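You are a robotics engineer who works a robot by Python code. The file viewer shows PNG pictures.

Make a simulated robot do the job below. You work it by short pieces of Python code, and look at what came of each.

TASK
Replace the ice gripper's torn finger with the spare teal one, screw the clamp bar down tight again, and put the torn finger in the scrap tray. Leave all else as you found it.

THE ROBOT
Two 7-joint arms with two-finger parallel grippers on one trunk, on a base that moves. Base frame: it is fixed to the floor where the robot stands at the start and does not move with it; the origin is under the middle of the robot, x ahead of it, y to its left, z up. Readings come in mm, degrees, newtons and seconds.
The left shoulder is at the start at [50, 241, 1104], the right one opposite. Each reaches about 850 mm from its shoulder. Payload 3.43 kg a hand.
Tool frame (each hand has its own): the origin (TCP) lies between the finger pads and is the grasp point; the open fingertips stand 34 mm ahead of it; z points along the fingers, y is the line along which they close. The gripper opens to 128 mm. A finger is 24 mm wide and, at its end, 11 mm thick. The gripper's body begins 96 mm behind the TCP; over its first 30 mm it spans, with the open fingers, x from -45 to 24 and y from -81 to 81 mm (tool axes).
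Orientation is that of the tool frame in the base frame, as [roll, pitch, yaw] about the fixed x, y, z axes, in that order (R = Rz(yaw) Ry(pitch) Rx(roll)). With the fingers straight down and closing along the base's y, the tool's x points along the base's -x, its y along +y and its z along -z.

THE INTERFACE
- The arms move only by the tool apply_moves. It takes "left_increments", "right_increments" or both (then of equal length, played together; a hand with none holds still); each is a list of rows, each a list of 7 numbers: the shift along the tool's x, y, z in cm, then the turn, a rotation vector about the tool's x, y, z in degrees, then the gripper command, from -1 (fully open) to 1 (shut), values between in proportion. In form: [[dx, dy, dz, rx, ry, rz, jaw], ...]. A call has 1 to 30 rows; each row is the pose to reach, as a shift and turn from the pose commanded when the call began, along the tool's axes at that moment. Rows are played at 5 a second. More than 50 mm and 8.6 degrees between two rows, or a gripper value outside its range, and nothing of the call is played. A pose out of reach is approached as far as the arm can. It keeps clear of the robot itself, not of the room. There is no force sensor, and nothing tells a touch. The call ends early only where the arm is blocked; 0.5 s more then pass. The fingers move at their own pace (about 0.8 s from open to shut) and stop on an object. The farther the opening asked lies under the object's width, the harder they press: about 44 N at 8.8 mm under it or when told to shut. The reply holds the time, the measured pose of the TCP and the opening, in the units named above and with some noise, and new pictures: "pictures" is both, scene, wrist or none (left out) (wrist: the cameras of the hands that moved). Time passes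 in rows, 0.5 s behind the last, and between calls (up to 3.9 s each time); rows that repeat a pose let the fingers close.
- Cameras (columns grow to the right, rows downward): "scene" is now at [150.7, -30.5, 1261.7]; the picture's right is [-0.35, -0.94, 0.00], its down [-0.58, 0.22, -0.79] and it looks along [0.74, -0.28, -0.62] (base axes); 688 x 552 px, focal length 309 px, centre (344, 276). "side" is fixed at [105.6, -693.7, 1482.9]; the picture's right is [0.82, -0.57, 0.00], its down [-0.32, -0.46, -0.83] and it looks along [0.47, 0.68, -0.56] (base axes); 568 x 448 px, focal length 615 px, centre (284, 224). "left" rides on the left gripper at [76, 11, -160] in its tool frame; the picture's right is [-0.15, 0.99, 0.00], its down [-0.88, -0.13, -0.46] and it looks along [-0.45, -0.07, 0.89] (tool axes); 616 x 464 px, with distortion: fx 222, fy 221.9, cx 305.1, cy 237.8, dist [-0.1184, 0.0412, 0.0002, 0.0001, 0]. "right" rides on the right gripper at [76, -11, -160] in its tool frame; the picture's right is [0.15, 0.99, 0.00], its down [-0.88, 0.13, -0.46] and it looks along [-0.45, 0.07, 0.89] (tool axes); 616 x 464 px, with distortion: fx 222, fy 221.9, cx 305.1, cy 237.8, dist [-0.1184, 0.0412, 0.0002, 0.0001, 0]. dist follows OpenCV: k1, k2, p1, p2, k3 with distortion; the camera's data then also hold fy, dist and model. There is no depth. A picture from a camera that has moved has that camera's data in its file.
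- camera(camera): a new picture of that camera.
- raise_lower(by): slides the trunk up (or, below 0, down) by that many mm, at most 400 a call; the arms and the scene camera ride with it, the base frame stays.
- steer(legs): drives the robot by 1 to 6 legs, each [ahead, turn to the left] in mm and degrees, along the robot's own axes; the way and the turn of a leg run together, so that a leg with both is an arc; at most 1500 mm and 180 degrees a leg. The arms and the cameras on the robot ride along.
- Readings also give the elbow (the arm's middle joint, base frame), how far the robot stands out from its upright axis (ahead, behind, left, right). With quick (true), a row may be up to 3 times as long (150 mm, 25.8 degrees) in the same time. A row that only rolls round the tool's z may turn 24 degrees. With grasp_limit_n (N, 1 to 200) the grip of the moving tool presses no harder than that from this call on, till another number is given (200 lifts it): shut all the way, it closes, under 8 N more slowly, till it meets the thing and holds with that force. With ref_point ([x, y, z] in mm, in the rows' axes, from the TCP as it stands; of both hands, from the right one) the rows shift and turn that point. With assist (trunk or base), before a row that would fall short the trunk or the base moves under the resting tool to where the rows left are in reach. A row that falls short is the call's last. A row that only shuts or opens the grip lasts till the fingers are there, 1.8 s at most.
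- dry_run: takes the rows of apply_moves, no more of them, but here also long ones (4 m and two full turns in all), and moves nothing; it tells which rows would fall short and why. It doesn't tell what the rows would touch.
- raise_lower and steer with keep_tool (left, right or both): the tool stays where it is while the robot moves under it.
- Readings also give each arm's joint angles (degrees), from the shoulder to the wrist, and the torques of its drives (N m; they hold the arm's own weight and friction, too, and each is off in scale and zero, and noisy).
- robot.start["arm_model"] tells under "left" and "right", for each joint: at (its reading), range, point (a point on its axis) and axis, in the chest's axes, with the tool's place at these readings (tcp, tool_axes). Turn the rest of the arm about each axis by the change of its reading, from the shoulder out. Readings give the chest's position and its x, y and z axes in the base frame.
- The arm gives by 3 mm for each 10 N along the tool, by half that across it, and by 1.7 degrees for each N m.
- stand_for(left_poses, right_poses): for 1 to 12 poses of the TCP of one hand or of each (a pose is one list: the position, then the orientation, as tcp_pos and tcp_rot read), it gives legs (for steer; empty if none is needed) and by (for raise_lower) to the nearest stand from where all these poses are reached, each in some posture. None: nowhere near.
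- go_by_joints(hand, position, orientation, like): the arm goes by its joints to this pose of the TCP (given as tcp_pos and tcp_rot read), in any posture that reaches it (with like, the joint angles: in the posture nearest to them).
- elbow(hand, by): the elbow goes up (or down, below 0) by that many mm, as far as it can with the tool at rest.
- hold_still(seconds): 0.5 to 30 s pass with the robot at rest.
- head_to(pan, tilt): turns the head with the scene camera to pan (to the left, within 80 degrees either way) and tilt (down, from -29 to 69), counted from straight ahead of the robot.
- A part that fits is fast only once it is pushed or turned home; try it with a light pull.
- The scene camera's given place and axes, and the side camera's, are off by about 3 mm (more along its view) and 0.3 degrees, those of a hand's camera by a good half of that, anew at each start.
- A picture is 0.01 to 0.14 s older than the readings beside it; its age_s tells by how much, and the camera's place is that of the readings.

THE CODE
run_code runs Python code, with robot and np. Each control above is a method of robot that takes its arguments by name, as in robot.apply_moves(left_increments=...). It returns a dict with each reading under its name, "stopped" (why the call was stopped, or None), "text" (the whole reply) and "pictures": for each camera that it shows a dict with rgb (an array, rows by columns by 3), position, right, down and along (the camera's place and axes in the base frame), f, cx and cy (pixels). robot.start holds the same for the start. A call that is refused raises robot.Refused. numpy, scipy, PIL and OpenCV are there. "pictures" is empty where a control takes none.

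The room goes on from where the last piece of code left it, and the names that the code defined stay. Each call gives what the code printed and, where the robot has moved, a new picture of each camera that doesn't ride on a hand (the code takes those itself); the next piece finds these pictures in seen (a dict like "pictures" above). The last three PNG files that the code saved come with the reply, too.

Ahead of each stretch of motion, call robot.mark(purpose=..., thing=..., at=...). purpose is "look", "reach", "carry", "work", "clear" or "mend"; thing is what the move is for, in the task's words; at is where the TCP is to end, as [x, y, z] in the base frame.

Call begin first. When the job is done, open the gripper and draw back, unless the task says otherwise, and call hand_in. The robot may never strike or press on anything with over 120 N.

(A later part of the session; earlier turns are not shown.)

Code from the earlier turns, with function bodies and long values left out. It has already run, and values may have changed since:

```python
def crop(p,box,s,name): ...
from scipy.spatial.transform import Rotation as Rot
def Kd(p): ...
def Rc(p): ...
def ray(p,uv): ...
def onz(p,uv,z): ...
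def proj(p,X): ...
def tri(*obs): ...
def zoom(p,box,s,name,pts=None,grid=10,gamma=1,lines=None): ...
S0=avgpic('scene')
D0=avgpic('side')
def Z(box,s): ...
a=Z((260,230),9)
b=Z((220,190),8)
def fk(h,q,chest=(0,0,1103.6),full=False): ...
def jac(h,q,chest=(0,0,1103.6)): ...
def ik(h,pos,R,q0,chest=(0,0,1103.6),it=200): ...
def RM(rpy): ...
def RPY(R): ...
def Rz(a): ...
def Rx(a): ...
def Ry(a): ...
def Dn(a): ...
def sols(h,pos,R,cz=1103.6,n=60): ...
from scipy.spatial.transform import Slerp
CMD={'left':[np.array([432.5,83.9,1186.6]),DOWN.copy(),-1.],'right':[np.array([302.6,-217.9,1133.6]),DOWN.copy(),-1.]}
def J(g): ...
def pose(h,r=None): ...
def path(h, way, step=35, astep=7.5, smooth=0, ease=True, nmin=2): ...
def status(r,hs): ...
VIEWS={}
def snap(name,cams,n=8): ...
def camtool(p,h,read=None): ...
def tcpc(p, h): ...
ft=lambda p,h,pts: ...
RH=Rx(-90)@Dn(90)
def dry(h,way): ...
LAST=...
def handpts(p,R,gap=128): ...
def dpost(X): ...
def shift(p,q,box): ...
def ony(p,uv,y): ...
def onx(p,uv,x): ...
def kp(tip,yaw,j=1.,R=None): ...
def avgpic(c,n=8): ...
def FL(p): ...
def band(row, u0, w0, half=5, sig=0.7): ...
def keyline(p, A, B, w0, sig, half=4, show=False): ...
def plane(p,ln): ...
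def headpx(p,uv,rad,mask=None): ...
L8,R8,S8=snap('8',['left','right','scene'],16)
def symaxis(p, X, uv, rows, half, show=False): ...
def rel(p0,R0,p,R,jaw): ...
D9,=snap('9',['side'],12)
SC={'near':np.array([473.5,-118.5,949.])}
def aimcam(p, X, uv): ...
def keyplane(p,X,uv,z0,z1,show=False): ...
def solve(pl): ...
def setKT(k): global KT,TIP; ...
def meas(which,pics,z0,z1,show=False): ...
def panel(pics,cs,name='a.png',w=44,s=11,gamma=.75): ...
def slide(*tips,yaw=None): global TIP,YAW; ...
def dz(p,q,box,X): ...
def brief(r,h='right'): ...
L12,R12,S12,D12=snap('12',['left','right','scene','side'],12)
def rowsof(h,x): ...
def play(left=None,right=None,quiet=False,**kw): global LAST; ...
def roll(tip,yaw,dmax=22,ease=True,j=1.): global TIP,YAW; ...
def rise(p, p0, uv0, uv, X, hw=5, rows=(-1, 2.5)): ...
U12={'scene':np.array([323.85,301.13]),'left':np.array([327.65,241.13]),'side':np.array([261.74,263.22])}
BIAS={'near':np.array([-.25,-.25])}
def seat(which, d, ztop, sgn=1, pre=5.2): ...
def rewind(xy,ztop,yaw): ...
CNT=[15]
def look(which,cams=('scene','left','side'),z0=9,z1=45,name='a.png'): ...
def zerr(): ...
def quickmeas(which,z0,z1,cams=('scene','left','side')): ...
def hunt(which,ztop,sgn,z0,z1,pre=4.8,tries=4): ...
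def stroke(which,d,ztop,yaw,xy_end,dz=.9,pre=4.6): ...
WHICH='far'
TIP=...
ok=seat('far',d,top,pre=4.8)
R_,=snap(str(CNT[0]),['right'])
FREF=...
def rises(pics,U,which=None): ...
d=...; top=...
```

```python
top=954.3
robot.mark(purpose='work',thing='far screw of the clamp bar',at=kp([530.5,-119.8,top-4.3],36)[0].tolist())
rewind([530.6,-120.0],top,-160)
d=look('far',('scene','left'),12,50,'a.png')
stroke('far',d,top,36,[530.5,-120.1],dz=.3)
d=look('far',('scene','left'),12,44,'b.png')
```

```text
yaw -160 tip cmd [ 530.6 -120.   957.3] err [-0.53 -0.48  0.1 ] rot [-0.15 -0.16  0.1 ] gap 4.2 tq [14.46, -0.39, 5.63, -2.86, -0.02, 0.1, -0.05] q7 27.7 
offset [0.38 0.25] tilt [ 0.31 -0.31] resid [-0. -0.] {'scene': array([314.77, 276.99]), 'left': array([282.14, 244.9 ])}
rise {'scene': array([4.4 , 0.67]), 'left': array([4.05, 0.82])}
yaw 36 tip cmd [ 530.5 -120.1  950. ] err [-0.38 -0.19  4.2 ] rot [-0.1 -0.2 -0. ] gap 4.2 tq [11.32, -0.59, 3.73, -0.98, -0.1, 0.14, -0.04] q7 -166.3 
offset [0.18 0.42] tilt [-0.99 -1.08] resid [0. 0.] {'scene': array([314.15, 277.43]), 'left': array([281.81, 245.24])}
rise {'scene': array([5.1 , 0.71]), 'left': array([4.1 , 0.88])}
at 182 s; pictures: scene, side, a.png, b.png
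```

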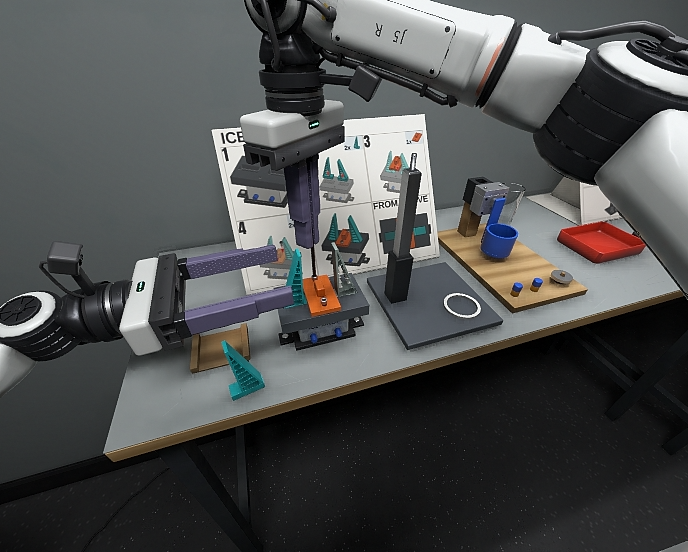

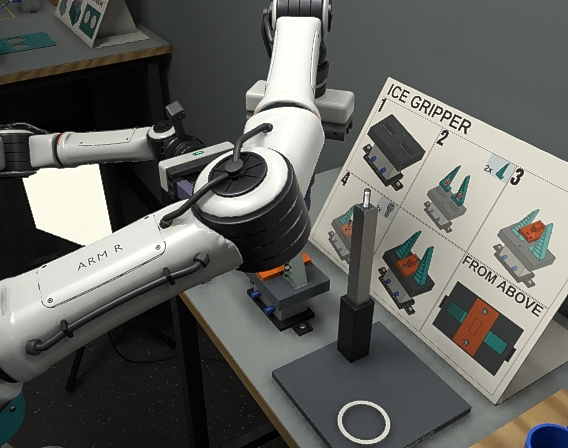

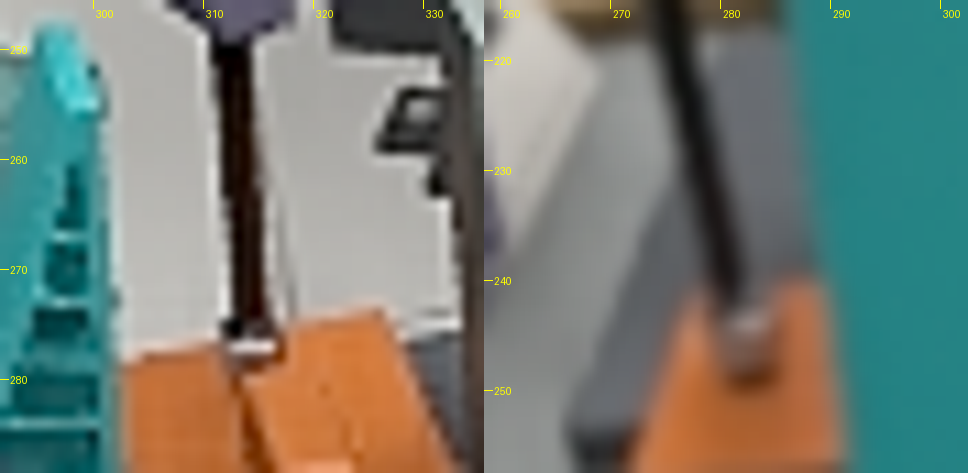

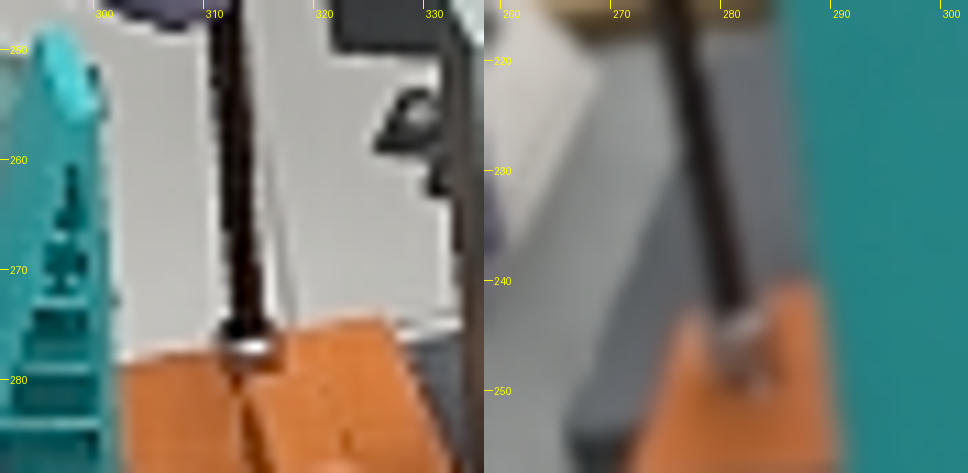

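```python
def segd(a0,a1,b0,b1):
    t=np.linspace(0,1,25)[:,None];A=a0+(a1-a0)*t;d=b1-b0;s=np.clip((A-b0)@d/(d@d),0,1)[:,None];return np.linalg.norm(A-(b0+s*d),axis=1).min()
def clear_view(q,cam,T,h='right'):
    pos,R,pts,_=fk(h,q,full=True);z=R[:,2]
    segs=[(pts[1],pts[3],55),(pts[3],pts[3]+1e-3,72),(pts[3],pts[5],48),(pts[5],pos-130*z,45),(pos-125*z-70*R[:,1],pos-125*z+70*R[:,1],40),(pos-96*z,pos+34*z,20),(pos-160*z+80*R[:,0],pos-160*z,22)]
    return min(segd(cam,T_,a_,b_)-r_ for a_,b_,r_ in segs for T_ in T)
T=[np.array([500,-178,936.]),np.array([460,-120,945.]),np.array([540,-122,945.]),np.array([500,-150,1000.])]
qn=np.array(LAST['right_joint angles']);res=[]
for x in (300,340,380,420):
  for y in (-260,-320,-380,-440,-500,-560):
    for z in (1040,1090,1140):
      for q0 in ([140,30,-130,90,-45,80,-100],[125,45,-100,95,-65,98,-100],[160,35,-150,100,-25,70,-100]):
        q,e=ik('right',np.array([x,y,z],float),Dn(-20),q0)
        if e<.1: res.append((round(clear_view(q,D0['position'],T)),round(clear_view(q,S0['position'],T)),(x,y,z),q.round(),fk('right',q,full=True)[2][3].round()))
res.sort(key=lambda t:-min(t[0],t[1]))
for t in res[:25]:print(t)
```

```text
(43, 122, (300, -260, 1140), array([ 167.,   53., -126.,  113.,  -41.,  102., -109.]), array([ 108., -478., 1296.]))
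(43, 122, (300, -260, 1140), array([ 170.,   51., -131.,  113.,  -40.,  101., -111.]), array([  99., -472., 1305.]))
(28, 211, (420, -560, 1040), array([ 126.,   73., -106.,   72.,  -86.,  111., -162.]), array([ 142., -531., 1165.]))
(25, 92, (300, -260, 1090), array([ 165.,   56., -130.,  121.,  -46.,   96., -107.]), array([ 111., -489., 1280.]))
(25, 92, (300, -260, 1090), array([ 170.,   53., -136.,  121.,  -44.,   93., -110.]), array([  98., -481., 1295.]))
(21, 211, (420, -380, 1140), array([ 162.,   46., -147.,   84.,  -49.,  100., -142.]), array([ 136., -456., 1311.]))
(17, 211, (380, -560, 1040), array([ 162.,   75., -146.,   81.,  -78.,  107., -161.]), array([  94., -538., 1185.]))
(16, 211, (380, -560, 1040), array([ 162.,   75., -147.,   81.,  -77.,  107., -161.]), array([  94., -537., 1186.]))
(12, 99, (340, -260, 1090), array([ 160.,   52., -130.,  114.,  -48.,   94., -111.]), array([ 133., -475., 1290.]))
(12, 99, (340, -260, 1090), array([ 170.,   44., -145.,  114.,  -41.,   87., -119.]), array([ 106., -449., 1327.]))
(12, 128, (340, -260, 1140), array([ 162.,   49., -127.,  106.,  -44.,  101., -113.]), array([ 130., -463., 1305.]))
(12, 128, (340, -260, 1140), array([ 170.,   43., -139.,  106.,  -39.,   95., -119.]), array([ 106., -444., 1332.]))
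(11, 169, (300, -320, 1140), array([ 170.,   61., -130.,  111.,  -47.,  110., -115.]), array([  91., -505., 1263.]))
(11, 169, (300, -320, 1140), array([ 157.,   65., -113.,  111.,  -50.,  115., -110.]), array([ 116., -514., 1237.]))
(11, 169, (300, -320, 1140), array([ 170.,   61., -130.,  111.,  -47.,  110., -116.]), array([  91., -505., 1263.]))
(9, 69, (300, -260, 1040), array([ 162.,   58., -134.,  128.,  -51.,   90., -105.]), array([ 116., -498., 1266.]))
(9, 69, (300, -260, 1040), array([ 170.,   54., -143.,  128.,  -48.,   84., -109.]), array([  99., -484., 1291.]))
(9, 211, (380, -380, 1140), array([ 168.,   52., -147.,   93.,  -51.,  103., -137.]), array([ 107., -477., 1297.]))
(8, 122, (300, -260, 1140), array([140.,  58., -93., 113., -48., 114., -96.]), array([ 168., -494., 1241.]))
(8, 125, (380, -260, 1140), array([ 156.,   45., -127.,   99.,  -46.,  100., -118.]), array([ 154., -447., 1311.]))
(8, 125, (380, -260, 1140), array([ 167.,   36., -144.,   99.,  -37.,   92., -126.]), array([ 124., -416., 1350.]))
(6, 69, (300, -260, 1040), array([131.,  66., -98., 128., -58., 103., -95.]), array([ 161., -515., 1198.]))
(6, 180, (420, -320, 1140), array([ 162.,   39., -147.,   88.,  -42.,   95., -136.]), array([ 143., -428., 1334.]))
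(5, 92, (300, -260, 1090), array([136.,  62., -95., 121., -52., 109., -96.]), array([ 164., -506., 1219.]))
(5, 180, (420, -320, 1140), array([ 153.,   46., -131.,   88.,  -51.,  103., -129.]), array([ 163., -455., 1298.]))
at 182 s; pictures: none, as the robot has not moved
```

```python
l8=Z((230,130),6)
ql8=aimcam(L8,np.array([472.4,-116.8,951.]),(327.38,241))
print('key tip',ony(ql8,(326.7,230.8),-116.8-4+2.2),'fingertip',ony(ql8,l8(505,341),-119.5+11),'cmd fingertip z',1056-34)
qs=aimcam(S8,np.array([472.4,-116.8,951.]),(323.71,300.5));qd=aimcam(D9,np.array([472.4,-116.8,951.]),(261.76,263.2))
s8=Z((280,230),10)
for k,(u,v,w) in {'bar nl':(s8(314,823),l8(651,737),b(223,571)),'bar nr':(s8(612,750),l8(640,637),b(350,704)),'teal tip near':(s8(194,247),l8(438,368),b(351,147)),'teal tip far':(s8(172,180),l8(321,380),b(449,106))}.items():
    print(k,tri((qs,u),(ql8,v),(qd,w)))
qs0=aimcam(S0,np.array([472.4,-116.8,951.]),(323.77,300.85));qd0=aimcam(D0,np.array([472.4,-116.8,951.]),(261.76,263.2))
pairs={'plate near-left':(a(191,852),b(105,485)),'plate near-right':(a(988,675),b(477,888)),'plate far-right':(a(826,381),b(879,715)),'plate far-left':(a(122,519),b(487,343)),
'bar nl':(a(463,743),b(223,571)),'bar nr':(a(730,684),b(350,704)),'bar fr':(a(600,397),b(732,553)),'bar nr low':(a(731,713),b(351,733)),
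'knob nl':(a(518,530),b(409,499)),'torn tip near':(a(688,172),b(511,286)),'torn tip far':(a(656,112),b(606,251)),'base nr low':(a(862,948),b(486,1134)),'torn foot outer near':(a(875,560),b(607,792)),'teal foot outer near':(a(215,702),b(277,459))}
C0=np.array([501.45,-118.4,0]);RF=Rz(-3.15)
for k,(u,v) in pairs.items():
    X,e=tri((qs0,u),(qd0,v));print(k,X,RF.T@(X-C0),e)
```

```text
key tip [ 471.78 -118.6   964.07] fingertip [ 480.54 -108.5  1022.76] cmd fingertip z 1022
bar nl (array([462.24, -94.53, 945.77]), [0.57, 0.55, 0.24])
bar nr (array([ 459.88, -138.88,  945.99]), [0.52, 0.64, 0.31])
teal tip near (array([ 492.77,  -92.49, 1024.15]), [1.62, 0.77, 0.98])
teal tip far (array([ 512.28,  -93.48, 1024.46]), [0.03, 0.35, 0.36])
plate near-left [464.35 -49.37 935.68] [-40.84  66.89 935.68] [0.4, 0.4]
plate near-right [ 455.93 -182.77  936.89] [-41.91 -66.77 936.89] [0.69, 0.69]
plate far-right [ 538.79 -186.26  937.89] [ 41.02 -65.71 937.89] [0.22, 0.22]
plate far-left [547.77 -53.6  936.7 ] [ 42.68  67.24 936.7 ] [0.47, 0.47]
bar nl [462.6  -94.16 945.12] [-40.12  22.07 945.12] [0.0, 0.0]
bar nr [ 460.33 -138.56  945.23] [-39.95 -22.39 945.23] [0.15, 0.15]
bar fr [ 540.14 -141.98  945.12] [ 39.93 -21.42 945.12] [0.02, 0.02]
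bar nr low [ 460.31 -138.61  938.73] [-39.97 -22.44 938.73] [0.23, 0.23]
knob nl [ 490.53 -112.76  961.13] [-11.21   5.03 961.13] [0.49, 0.49]
torn tip near [ 490.65 -143.96 1024.24] [  -9.38  -26.11 1024.24] [0.55, 0.55]
torn tip far [ 509.18 -144.91 1024.26] [   9.18  -26.04 1024.26] [0.26, 0.26]
base nr low [ 468.7  -166.52  860.58] [-30.06 -49.85 860.58] [0.77, 0.77]
torn foot outer near [ 488.14 -175.63  937.68] [-10.15 -57.87 937.68] [0.19, 0.19]
teal foot outer near [495.85 -59.9  935.38] [ -8.81  58.1  935.38] [0.19, 0.19]
at 182 s; pictures: none, as the robot has not moved
```

```python
WATCH=[np.array(x) for x in CMD['left']]
def FX(x,y,z): return C0+RF@np.array([x,y,0.])+[0,0,z]
PARK=kp([400,-320,1000],36)
pr=slide([*TIP[:2],958],[*TIP[:2],968],[528,-119.8,980])+[]
keep=CMD['right'];CMD['right']=list(pr[-1])
pr+=path('right',[kp([500,-118.4,988],36),kp([452,-120,992],36),kp([420,-200,998],36),PARK],step=32,smooth=.7)
CMD['right']=keep
print(len(pr),min(dpost(handpts(p,R,4)) for p,R,j in pr),dry('right',[(p,R) for p,R,j in pr]))
RB=Dn(-3.15);GB=FX(-28,0,972.2)
sl=Slerp([0,1],Rot.from_matrix([RH,RB]))
pl=path('left',[([480,10,1045],sl(.3).as_matrix(),J(80)),([466,-50,1072],sl(.75).as_matrix(),J(64)),([466,-108,1060],RB,J(58)),(FX(-29,0,1002),RB,J(58))],step=30,smooth=1)
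print(len(pl),dry('left',[(p,R) for p,R,j in pl]))
def dice(X):
    # least distance of points from the two ice fingers (as boxes)
    Lc=(np.atleast_2d(X)-C0)@RF;Lc[:,1]=abs(Lc[:,1]);yo=58-(np.clip(Lc[:,2],937,1024)-937)/87*29
    return np.sqrt(np.maximum(abs(Lc[:,0])-10,0)**2+np.maximum(np.maximum(24-Lc[:,1],Lc[:,1]-yo),0)**2+np.maximum(Lc[:,2]-1024,0)**2).min()
print([round(dice(handpts(p,R,64*(1-j)))) for p,R,j in pl])
```

```text
14 52.543109547794245 every row is in reach
20 left hand would fall short: row 16, 17, 18, 19, 20 (row 16: the arm would meet the other arm; short by 9.0 mm and 5.0 degrees; no clear posture reaches the last pose from here; it does with the base 100.0 mm ahead and 0.0 to the left; it does with the tool turned by [-1.0, -15.0, 0.0] degrees about the base axes; with assist the robot looks for a place from which the rows are in reach)
[35, 36, 39, 45, 49, 47, 40, 33, 27, 23, 23, 24, 26, 29, 24, 16, 13, 10, 8, 7]
at 182 s; pictures: scene, side
```

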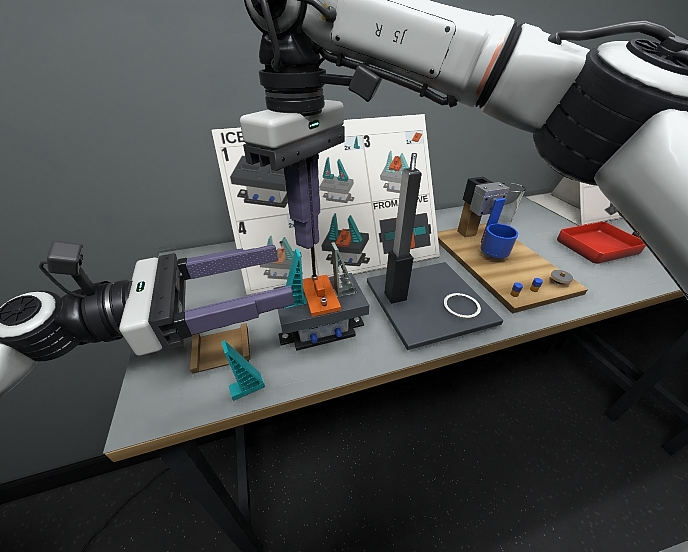

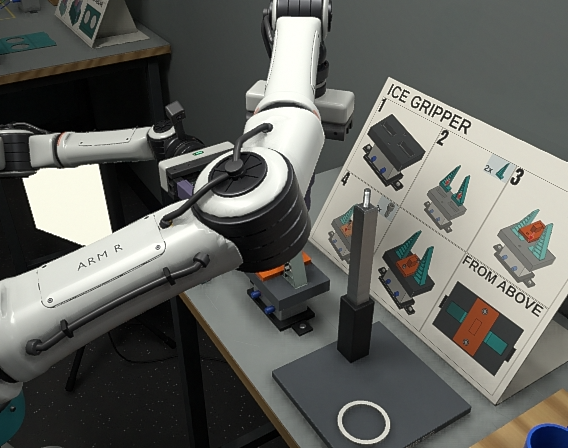

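```python
robot.mark(purpose='clear',thing='hex key',at=PARK[0].tolist())
r=play(right=pr);TIP=np.array([400,-320,1000.])
L40,S40,D40,R40=snap('w',['left','scene','side','right'],12)
print(dry('left',[(p,R) for p,R,j in pl]+[(GB,RB),(GB+[0,0,14],RB),(FX(-95,0,988),RB)]))
zoom(L40,(255,215,355,295),11,'a.png',gamma=.75)
zoom(S40,(285,240,365,325),11,'b.png',gamma=.8)
```

```text
t 185.6 stopped None chest [-0.1, -1.1, 1103.2]
  right pos [ 404.9 -314.3 1091.3] err [-0.64  0.65 -1.7 ] rot err [-0.14  0.02  0.1 ] gap 4.2 
     q [119.5, 58.4, -86.2, 99.1, -68.6, 115.5, -170.0] tq [9.71, -3.65, 5.45, -1.91, -0.08, 0.16, -0.02]
every row is in reach
at 186 s; pictures: scene, side, a.png, b.png
```

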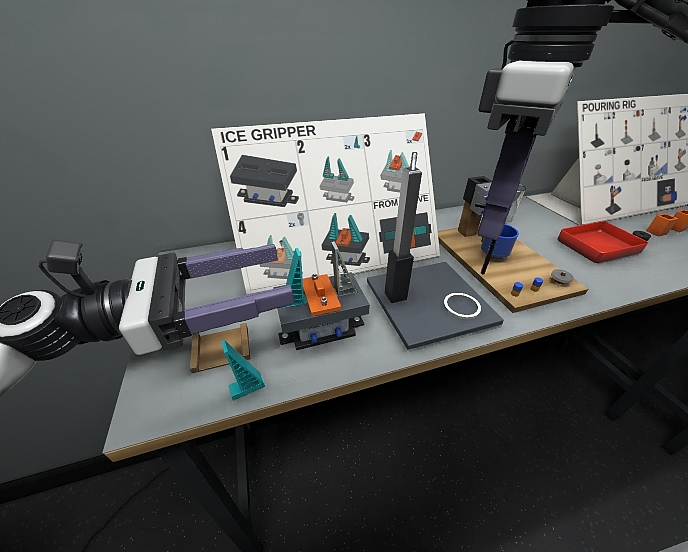

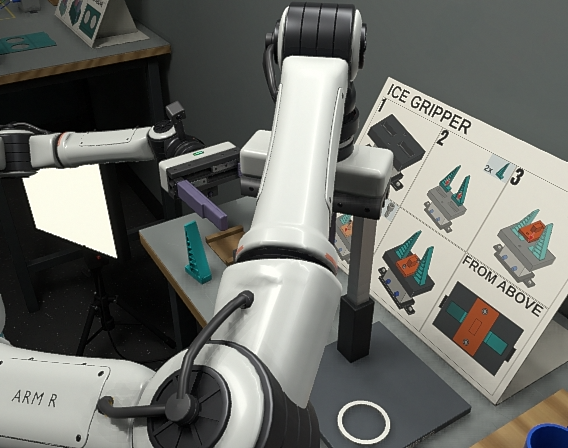

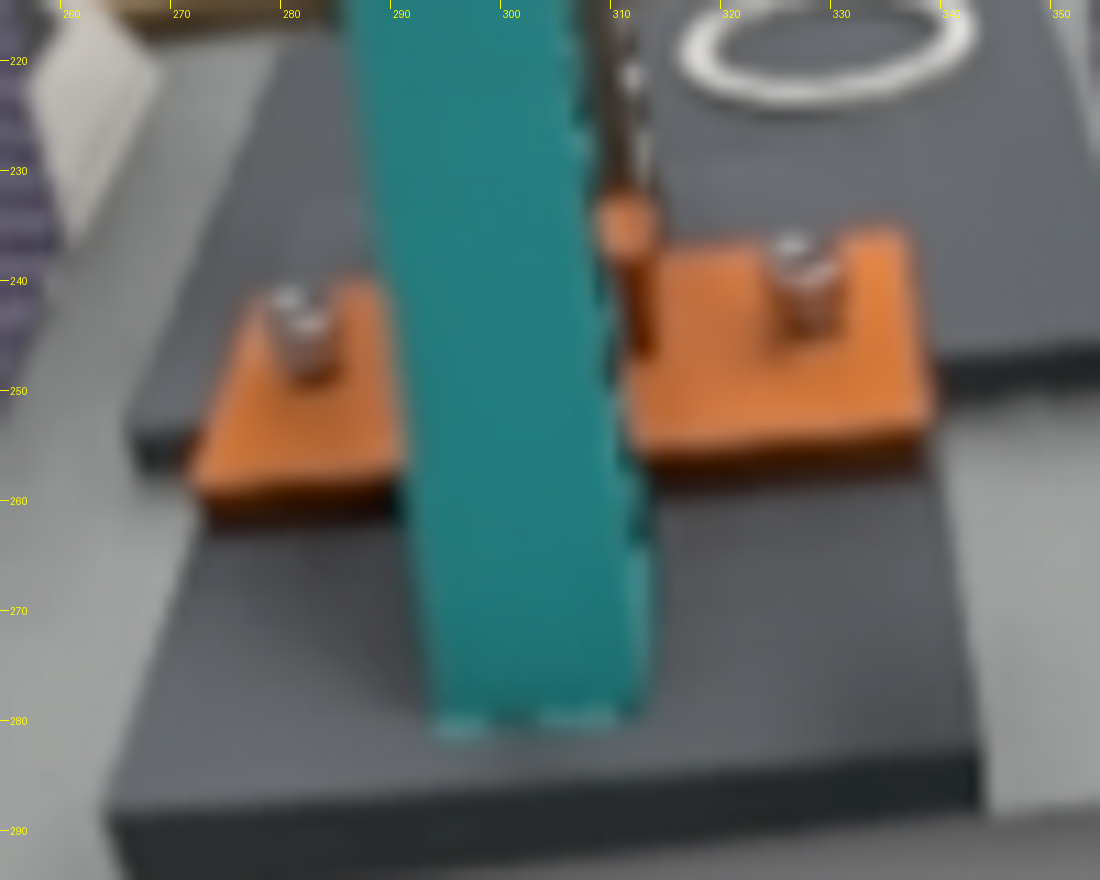

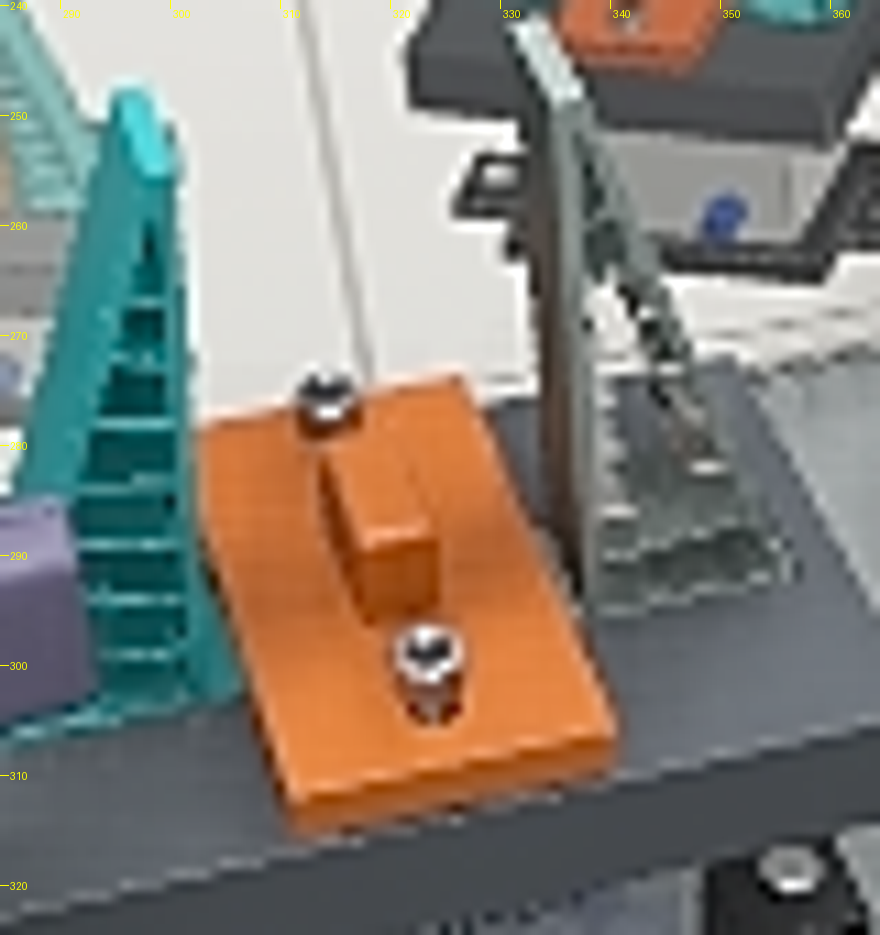

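```python
robot.mark(purpose='reach',thing='clamp bar',at=FX(-29,0,1002).tolist())
r=play(left=pl)
Lb,Sb=snap('b1',['left','scene'],10)
def boxl(x0,x1,y0,y1,z): return [FX(x0,y0,z),FX(x1,y0,z),FX(x1,y1,z),FX(x0,y1,z),FX(x0,y0,z)]
def dens(Pl,n=10): return np.concatenate([np.linspace(u,v,n) for u,v in zip(Pl,Pl[1:])])
def overlay(p,polys): return [proj(p,dens(q)).tolist() for q in polys]
MODEL=[boxl(-40,40,-22,22,945),boxl(-41.5,41.5,-66.5,66.5,937)]
print(tcpc(Lb,'left')[0])
zoom(Lb,(210,150,400,300),6,'a.png',lines=overlay(Lb,MODEL))
zoom(Sb,(265,230,385,340),9,'b.png',gamma=.8)
```

```text
t 189.9 stopped None chest [-0.0, 0.1, 1102.2]
  left pos [ 472.  -115.2 1001.2] err [-0.5  1.6 -0.8] rot err [-0.01 -0.2   0.25] gap 59.5 
     q [104.6, -14.2, -84.2, 50.4, 99.6, -100.5, 63.2] tq [13.93, 2.28, 5.17, -0.2, -0.13, 0.08, 0.02]
[ 473.99 -117.   1000.97]
at 190 s; pictures: scene, side, a.png, b.png
```

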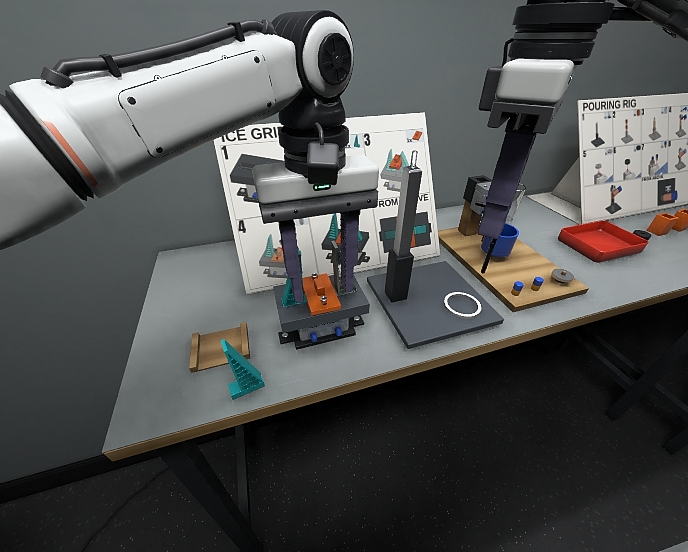

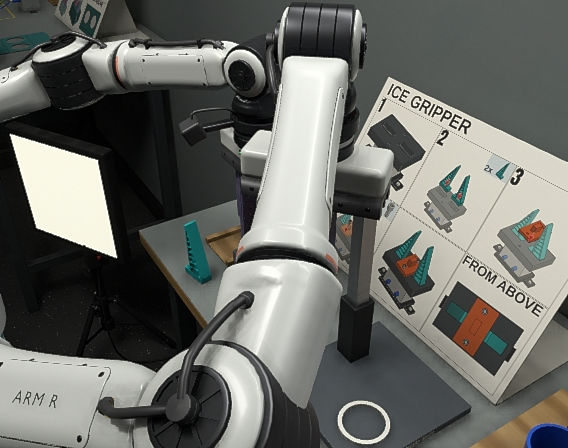

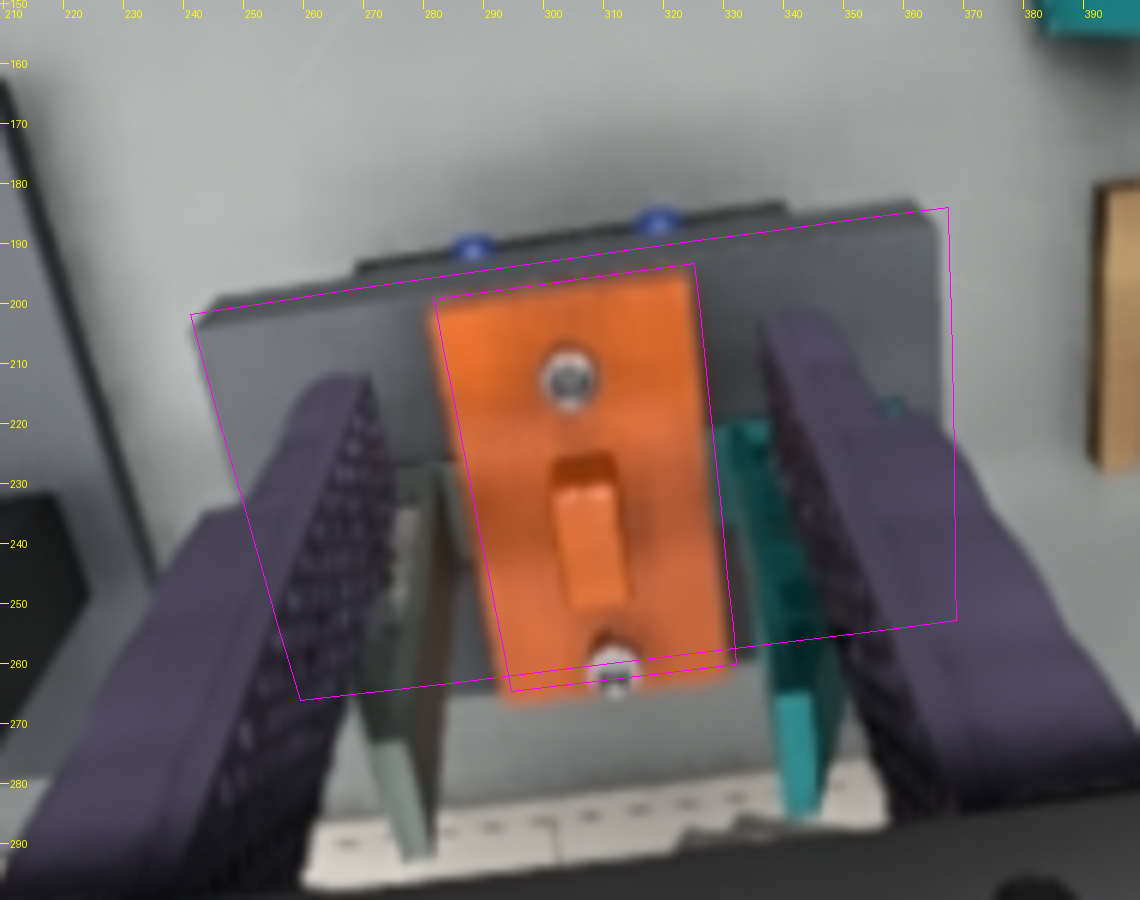

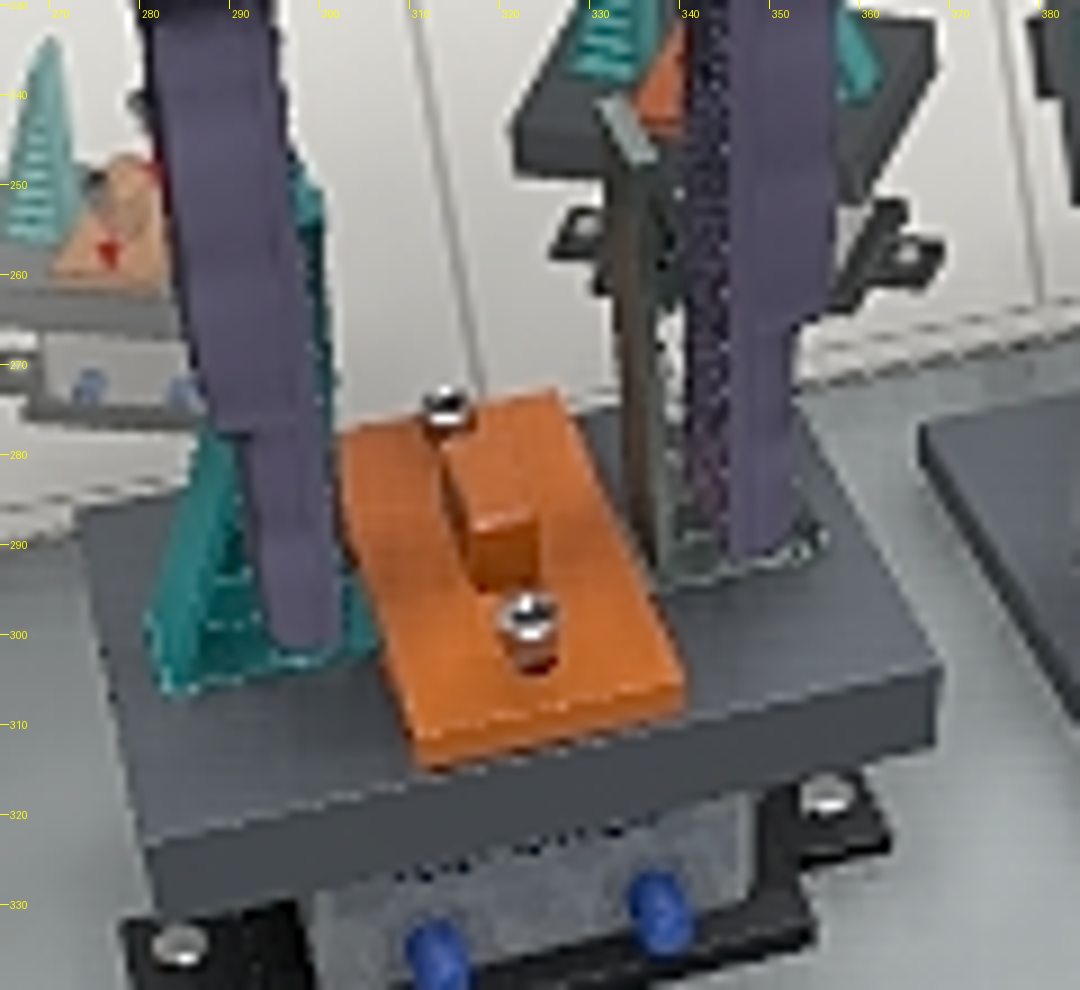

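```python
GB=FX(-28.5,0,971.8)
robot.mark(purpose='reach',thing='clamp bar',at=GB.tolist())
r=play(left=path('left',[(GB,RB,J(53))],step=12))
Lb2,Sb2=snap('b2',['left','scene'],10)
print(tcpc(Lb2,'left')[0])
zoom(Lb2,(220,170,390,300),6,'a.png',lines=overlay(Lb2,MODEL))
zoom(Sb2,(285,265,365,330),13,'b.png',gamma=.8)
```

```text
t 191.6 stopped None chest [-0.2, 0.1, 1102.2]
  left pos [ 472.5 -117.6  971.7] err [-0.5  -0.77 -0.1 ] rot err [-0.01 -0.2   0.25] gap 57.1 
     q [101.5, -13.5, -85.4, 52.9, 97.7, -98.1, 64.5] tq [13.65, 0.51, 4.6, -0.16, -0.24, -0.08, 0.02]
[ 473.38 -117.37  971.06]
at 192 s; pictures: scene, side, a.png, b.png
```

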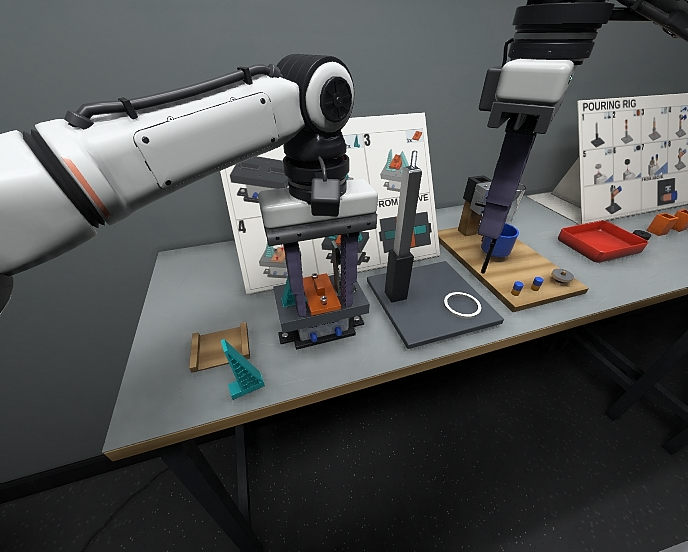

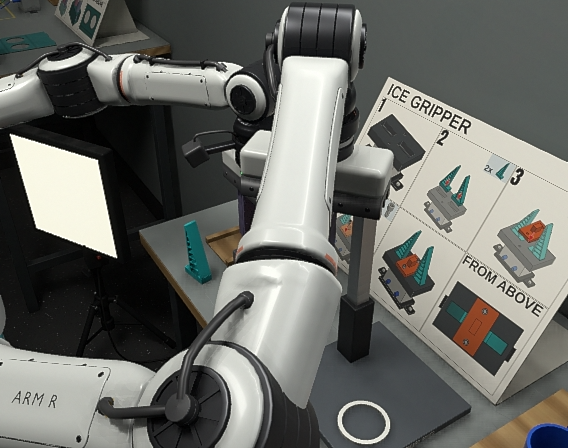

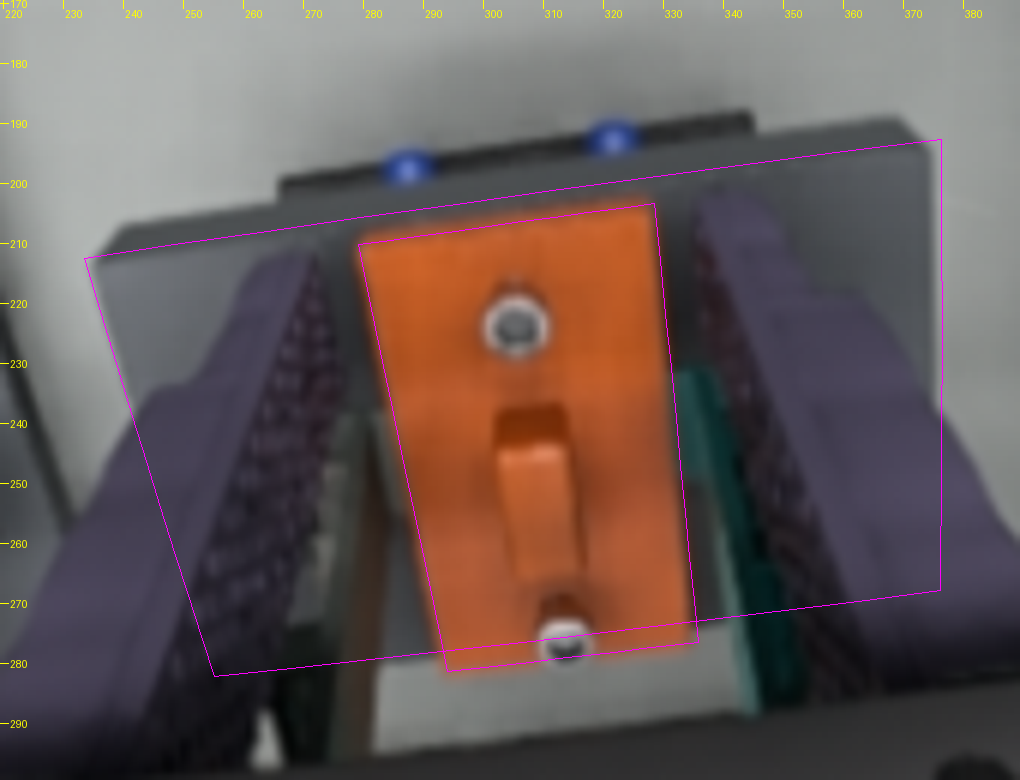

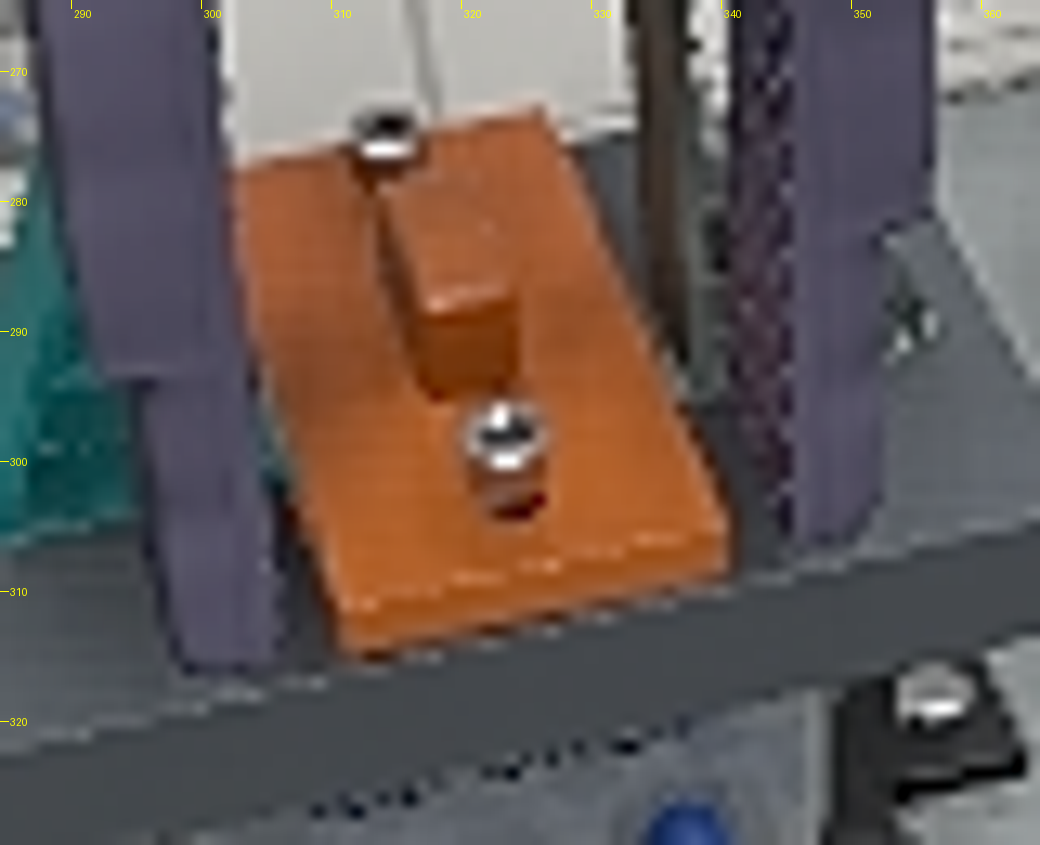

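```python
r=play(left=[(GB,RB,1.)],grasp_limit_n=30)
Lb3,Sb3=snap('b3',['left','scene'],12)
robot.mark(purpose='carry',thing='clamp bar',at=(GB+[0,0,7]).tolist())
r=play(left=[(GB+[0,0,z],RB,1.) for z in (2,4.5,7)])
Lb4,Sb4=snap('b4',['left','scene'],10)
zoom(Lb3,(220,170,390,300),6,'a.png',lines=overlay(Lb3,MODEL))
zoom(Lb4,(220,170,390,300),6,'b.png')
zoom(Sb4,(285,260,365,325),13,'c.png',gamma=.8)
```

```text
t 192.6 stopped None chest [-0.2, 0.1, 1102.2]
  left pos [ 472.5 -117.5  971.8] err [-0.5  -0.67  0.  ] rot err [-0.02 -0.3   0.25] gap 43.3 
     q [101.5, -13.5, -85.4, 53.0, 97.7, -98.1, 64.5] tq [12.94, 1.51, 4.51, 0.19, -0.13, 0.13, -0.07]
t 193.8 stopped None chest [0.1, 0.1, 1102.2]
  left pos [ 474.8 -116.3  979.1] err [1.8  0.53 0.3 ] rot err [-0.01 -0.1   0.25] gap 43.3 
     q [102.0, -13.6, -84.9, 52.2, 97.9, -98.8, 64.0] tq [15.39, 1.27, 5.68, -0.3, -0.13, 0.01, -0.05]
at 194 s; pictures: scene, side, a.png, b.png, c.png
```

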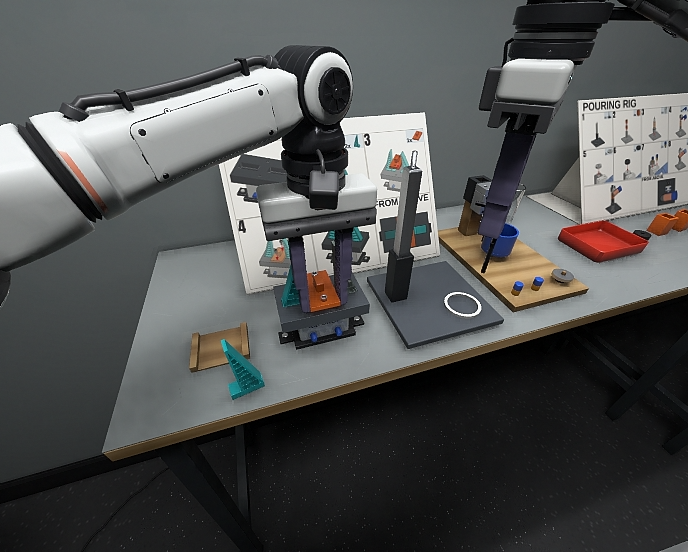

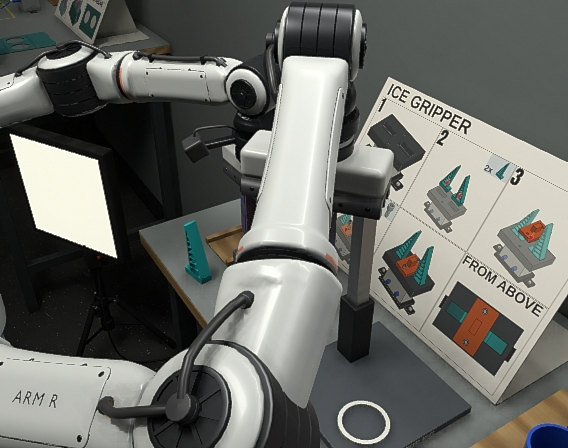

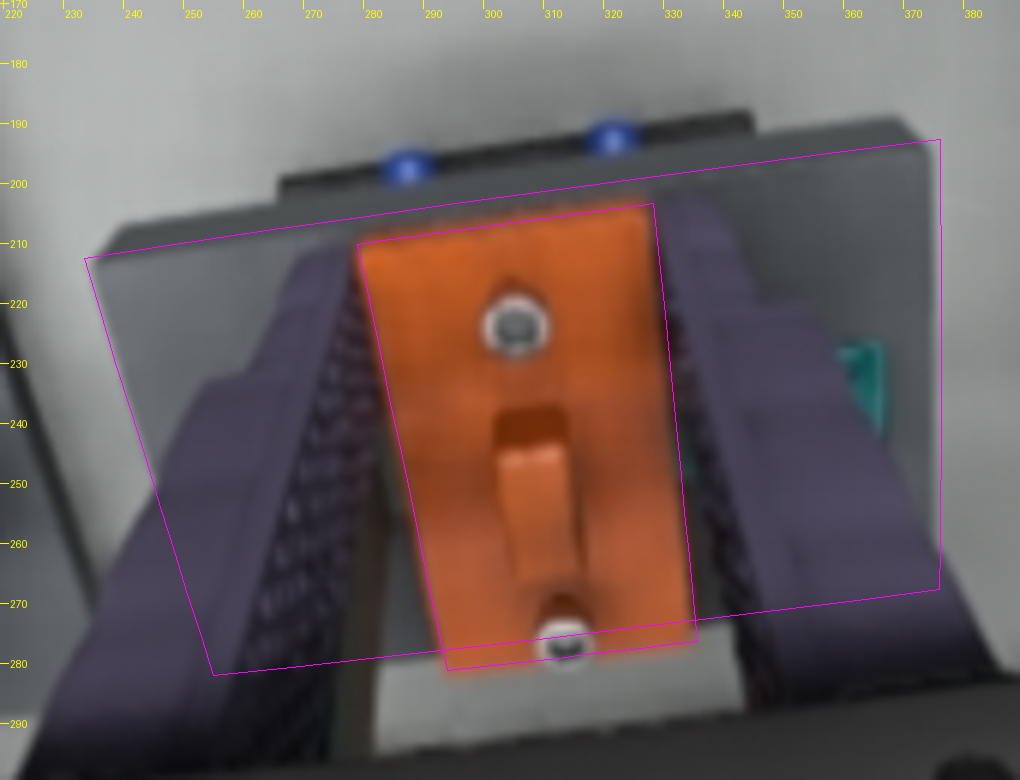

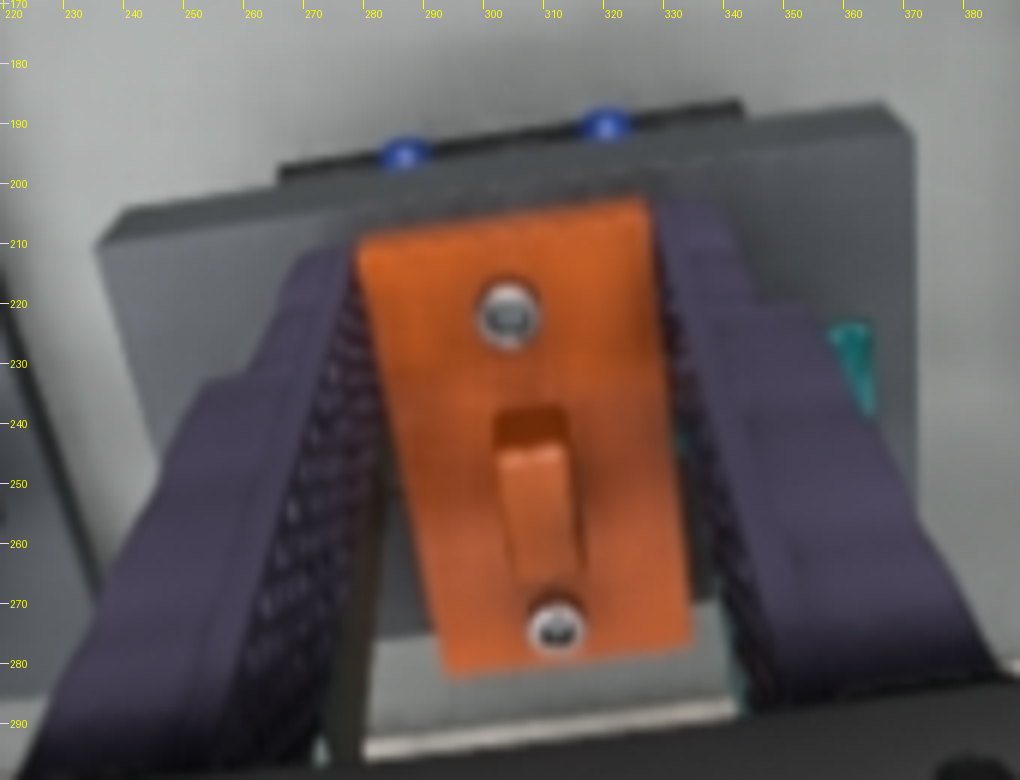

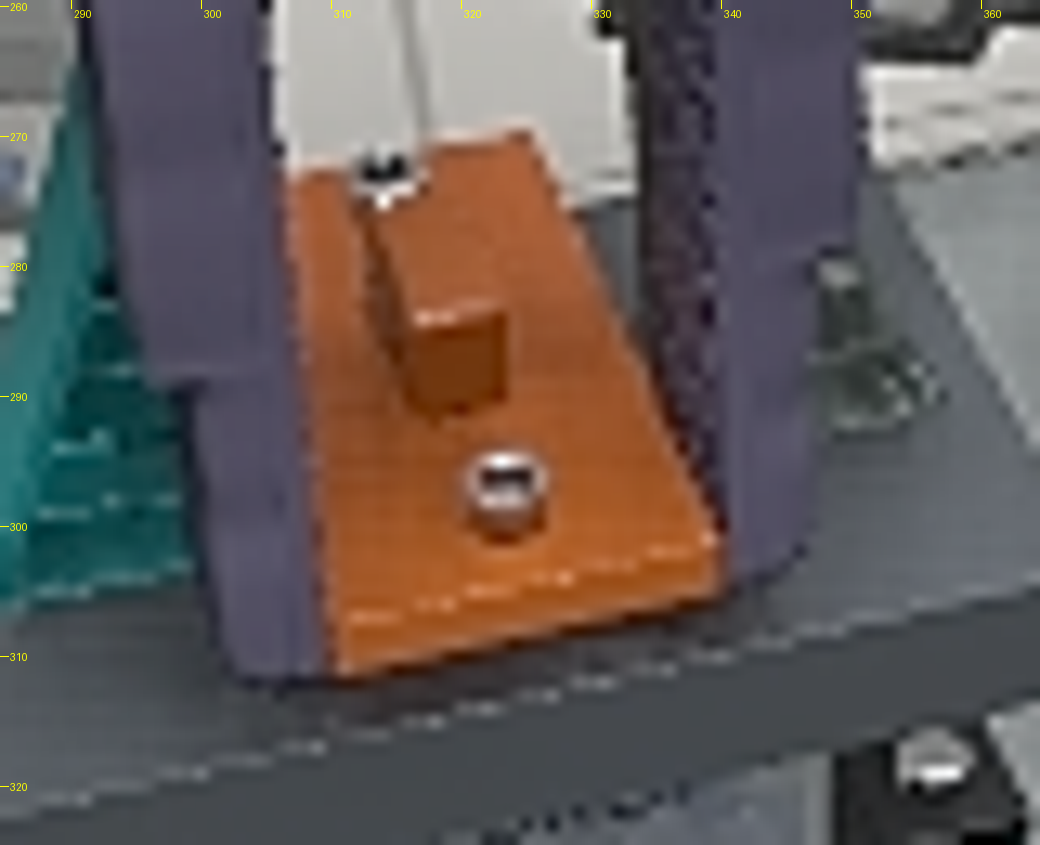

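```python
BP=np.array([450,135,894.8])
robot.mark(purpose='carry',thing='clamp bar',at=BP.tolist())
pl=path('left',[(FX(-34,0,984),RB,1),(FX(-90,0,989),RB,1)],step=16,ease=False)
keep=CMD['left'];CMD['left']=list(pl[-1])
pl+=path('left',[([406,-85,1004],RB,1),([412,-30,1013],RB,1),([430,70,1013],RB,1),([450,135,985],RB,1),([450,135,912],RB,1)],step=32,smooth=.8,ease=False)
CMD['left']=keep
pl+=[(BP+[0,0,z],RB,1.) for z in (9,4.5,1.5,0)]
print(len(pl),dry('left',[(p,R) for p,R,j in pl]))
r=play(left=pl)
Lc,Sc,Dc=snap('c1',['left','scene','side'],10)
zoom(Lc,(150,130,450,310),4,'a.png',grid=20)
zoom(Sc,(110,330,270,440),7,'b.png',gamma=.8)
zoom(Sc,(265,230,385,340),9,'c.png',gamma=.8)
```

```text
19 every row is in reach
t 198.0 stopped None chest [-0.1, 0.1, 1104.7]
  left pos [450.1 133.5 894.3] err [ 0.1  -1.52 -0.5 ] rot err [-0.01 -0.1   0.05] gap 43.3 
     q [93.5, 35.2, -89.8, 102.4, 93.2, -91.5, 64.3] tq [13.63, -0.38, 6.96, -0.11, -0.23, 0.17, -0.08]
at 198 s; pictures: scene, side, a.png, b.png, c.png
```

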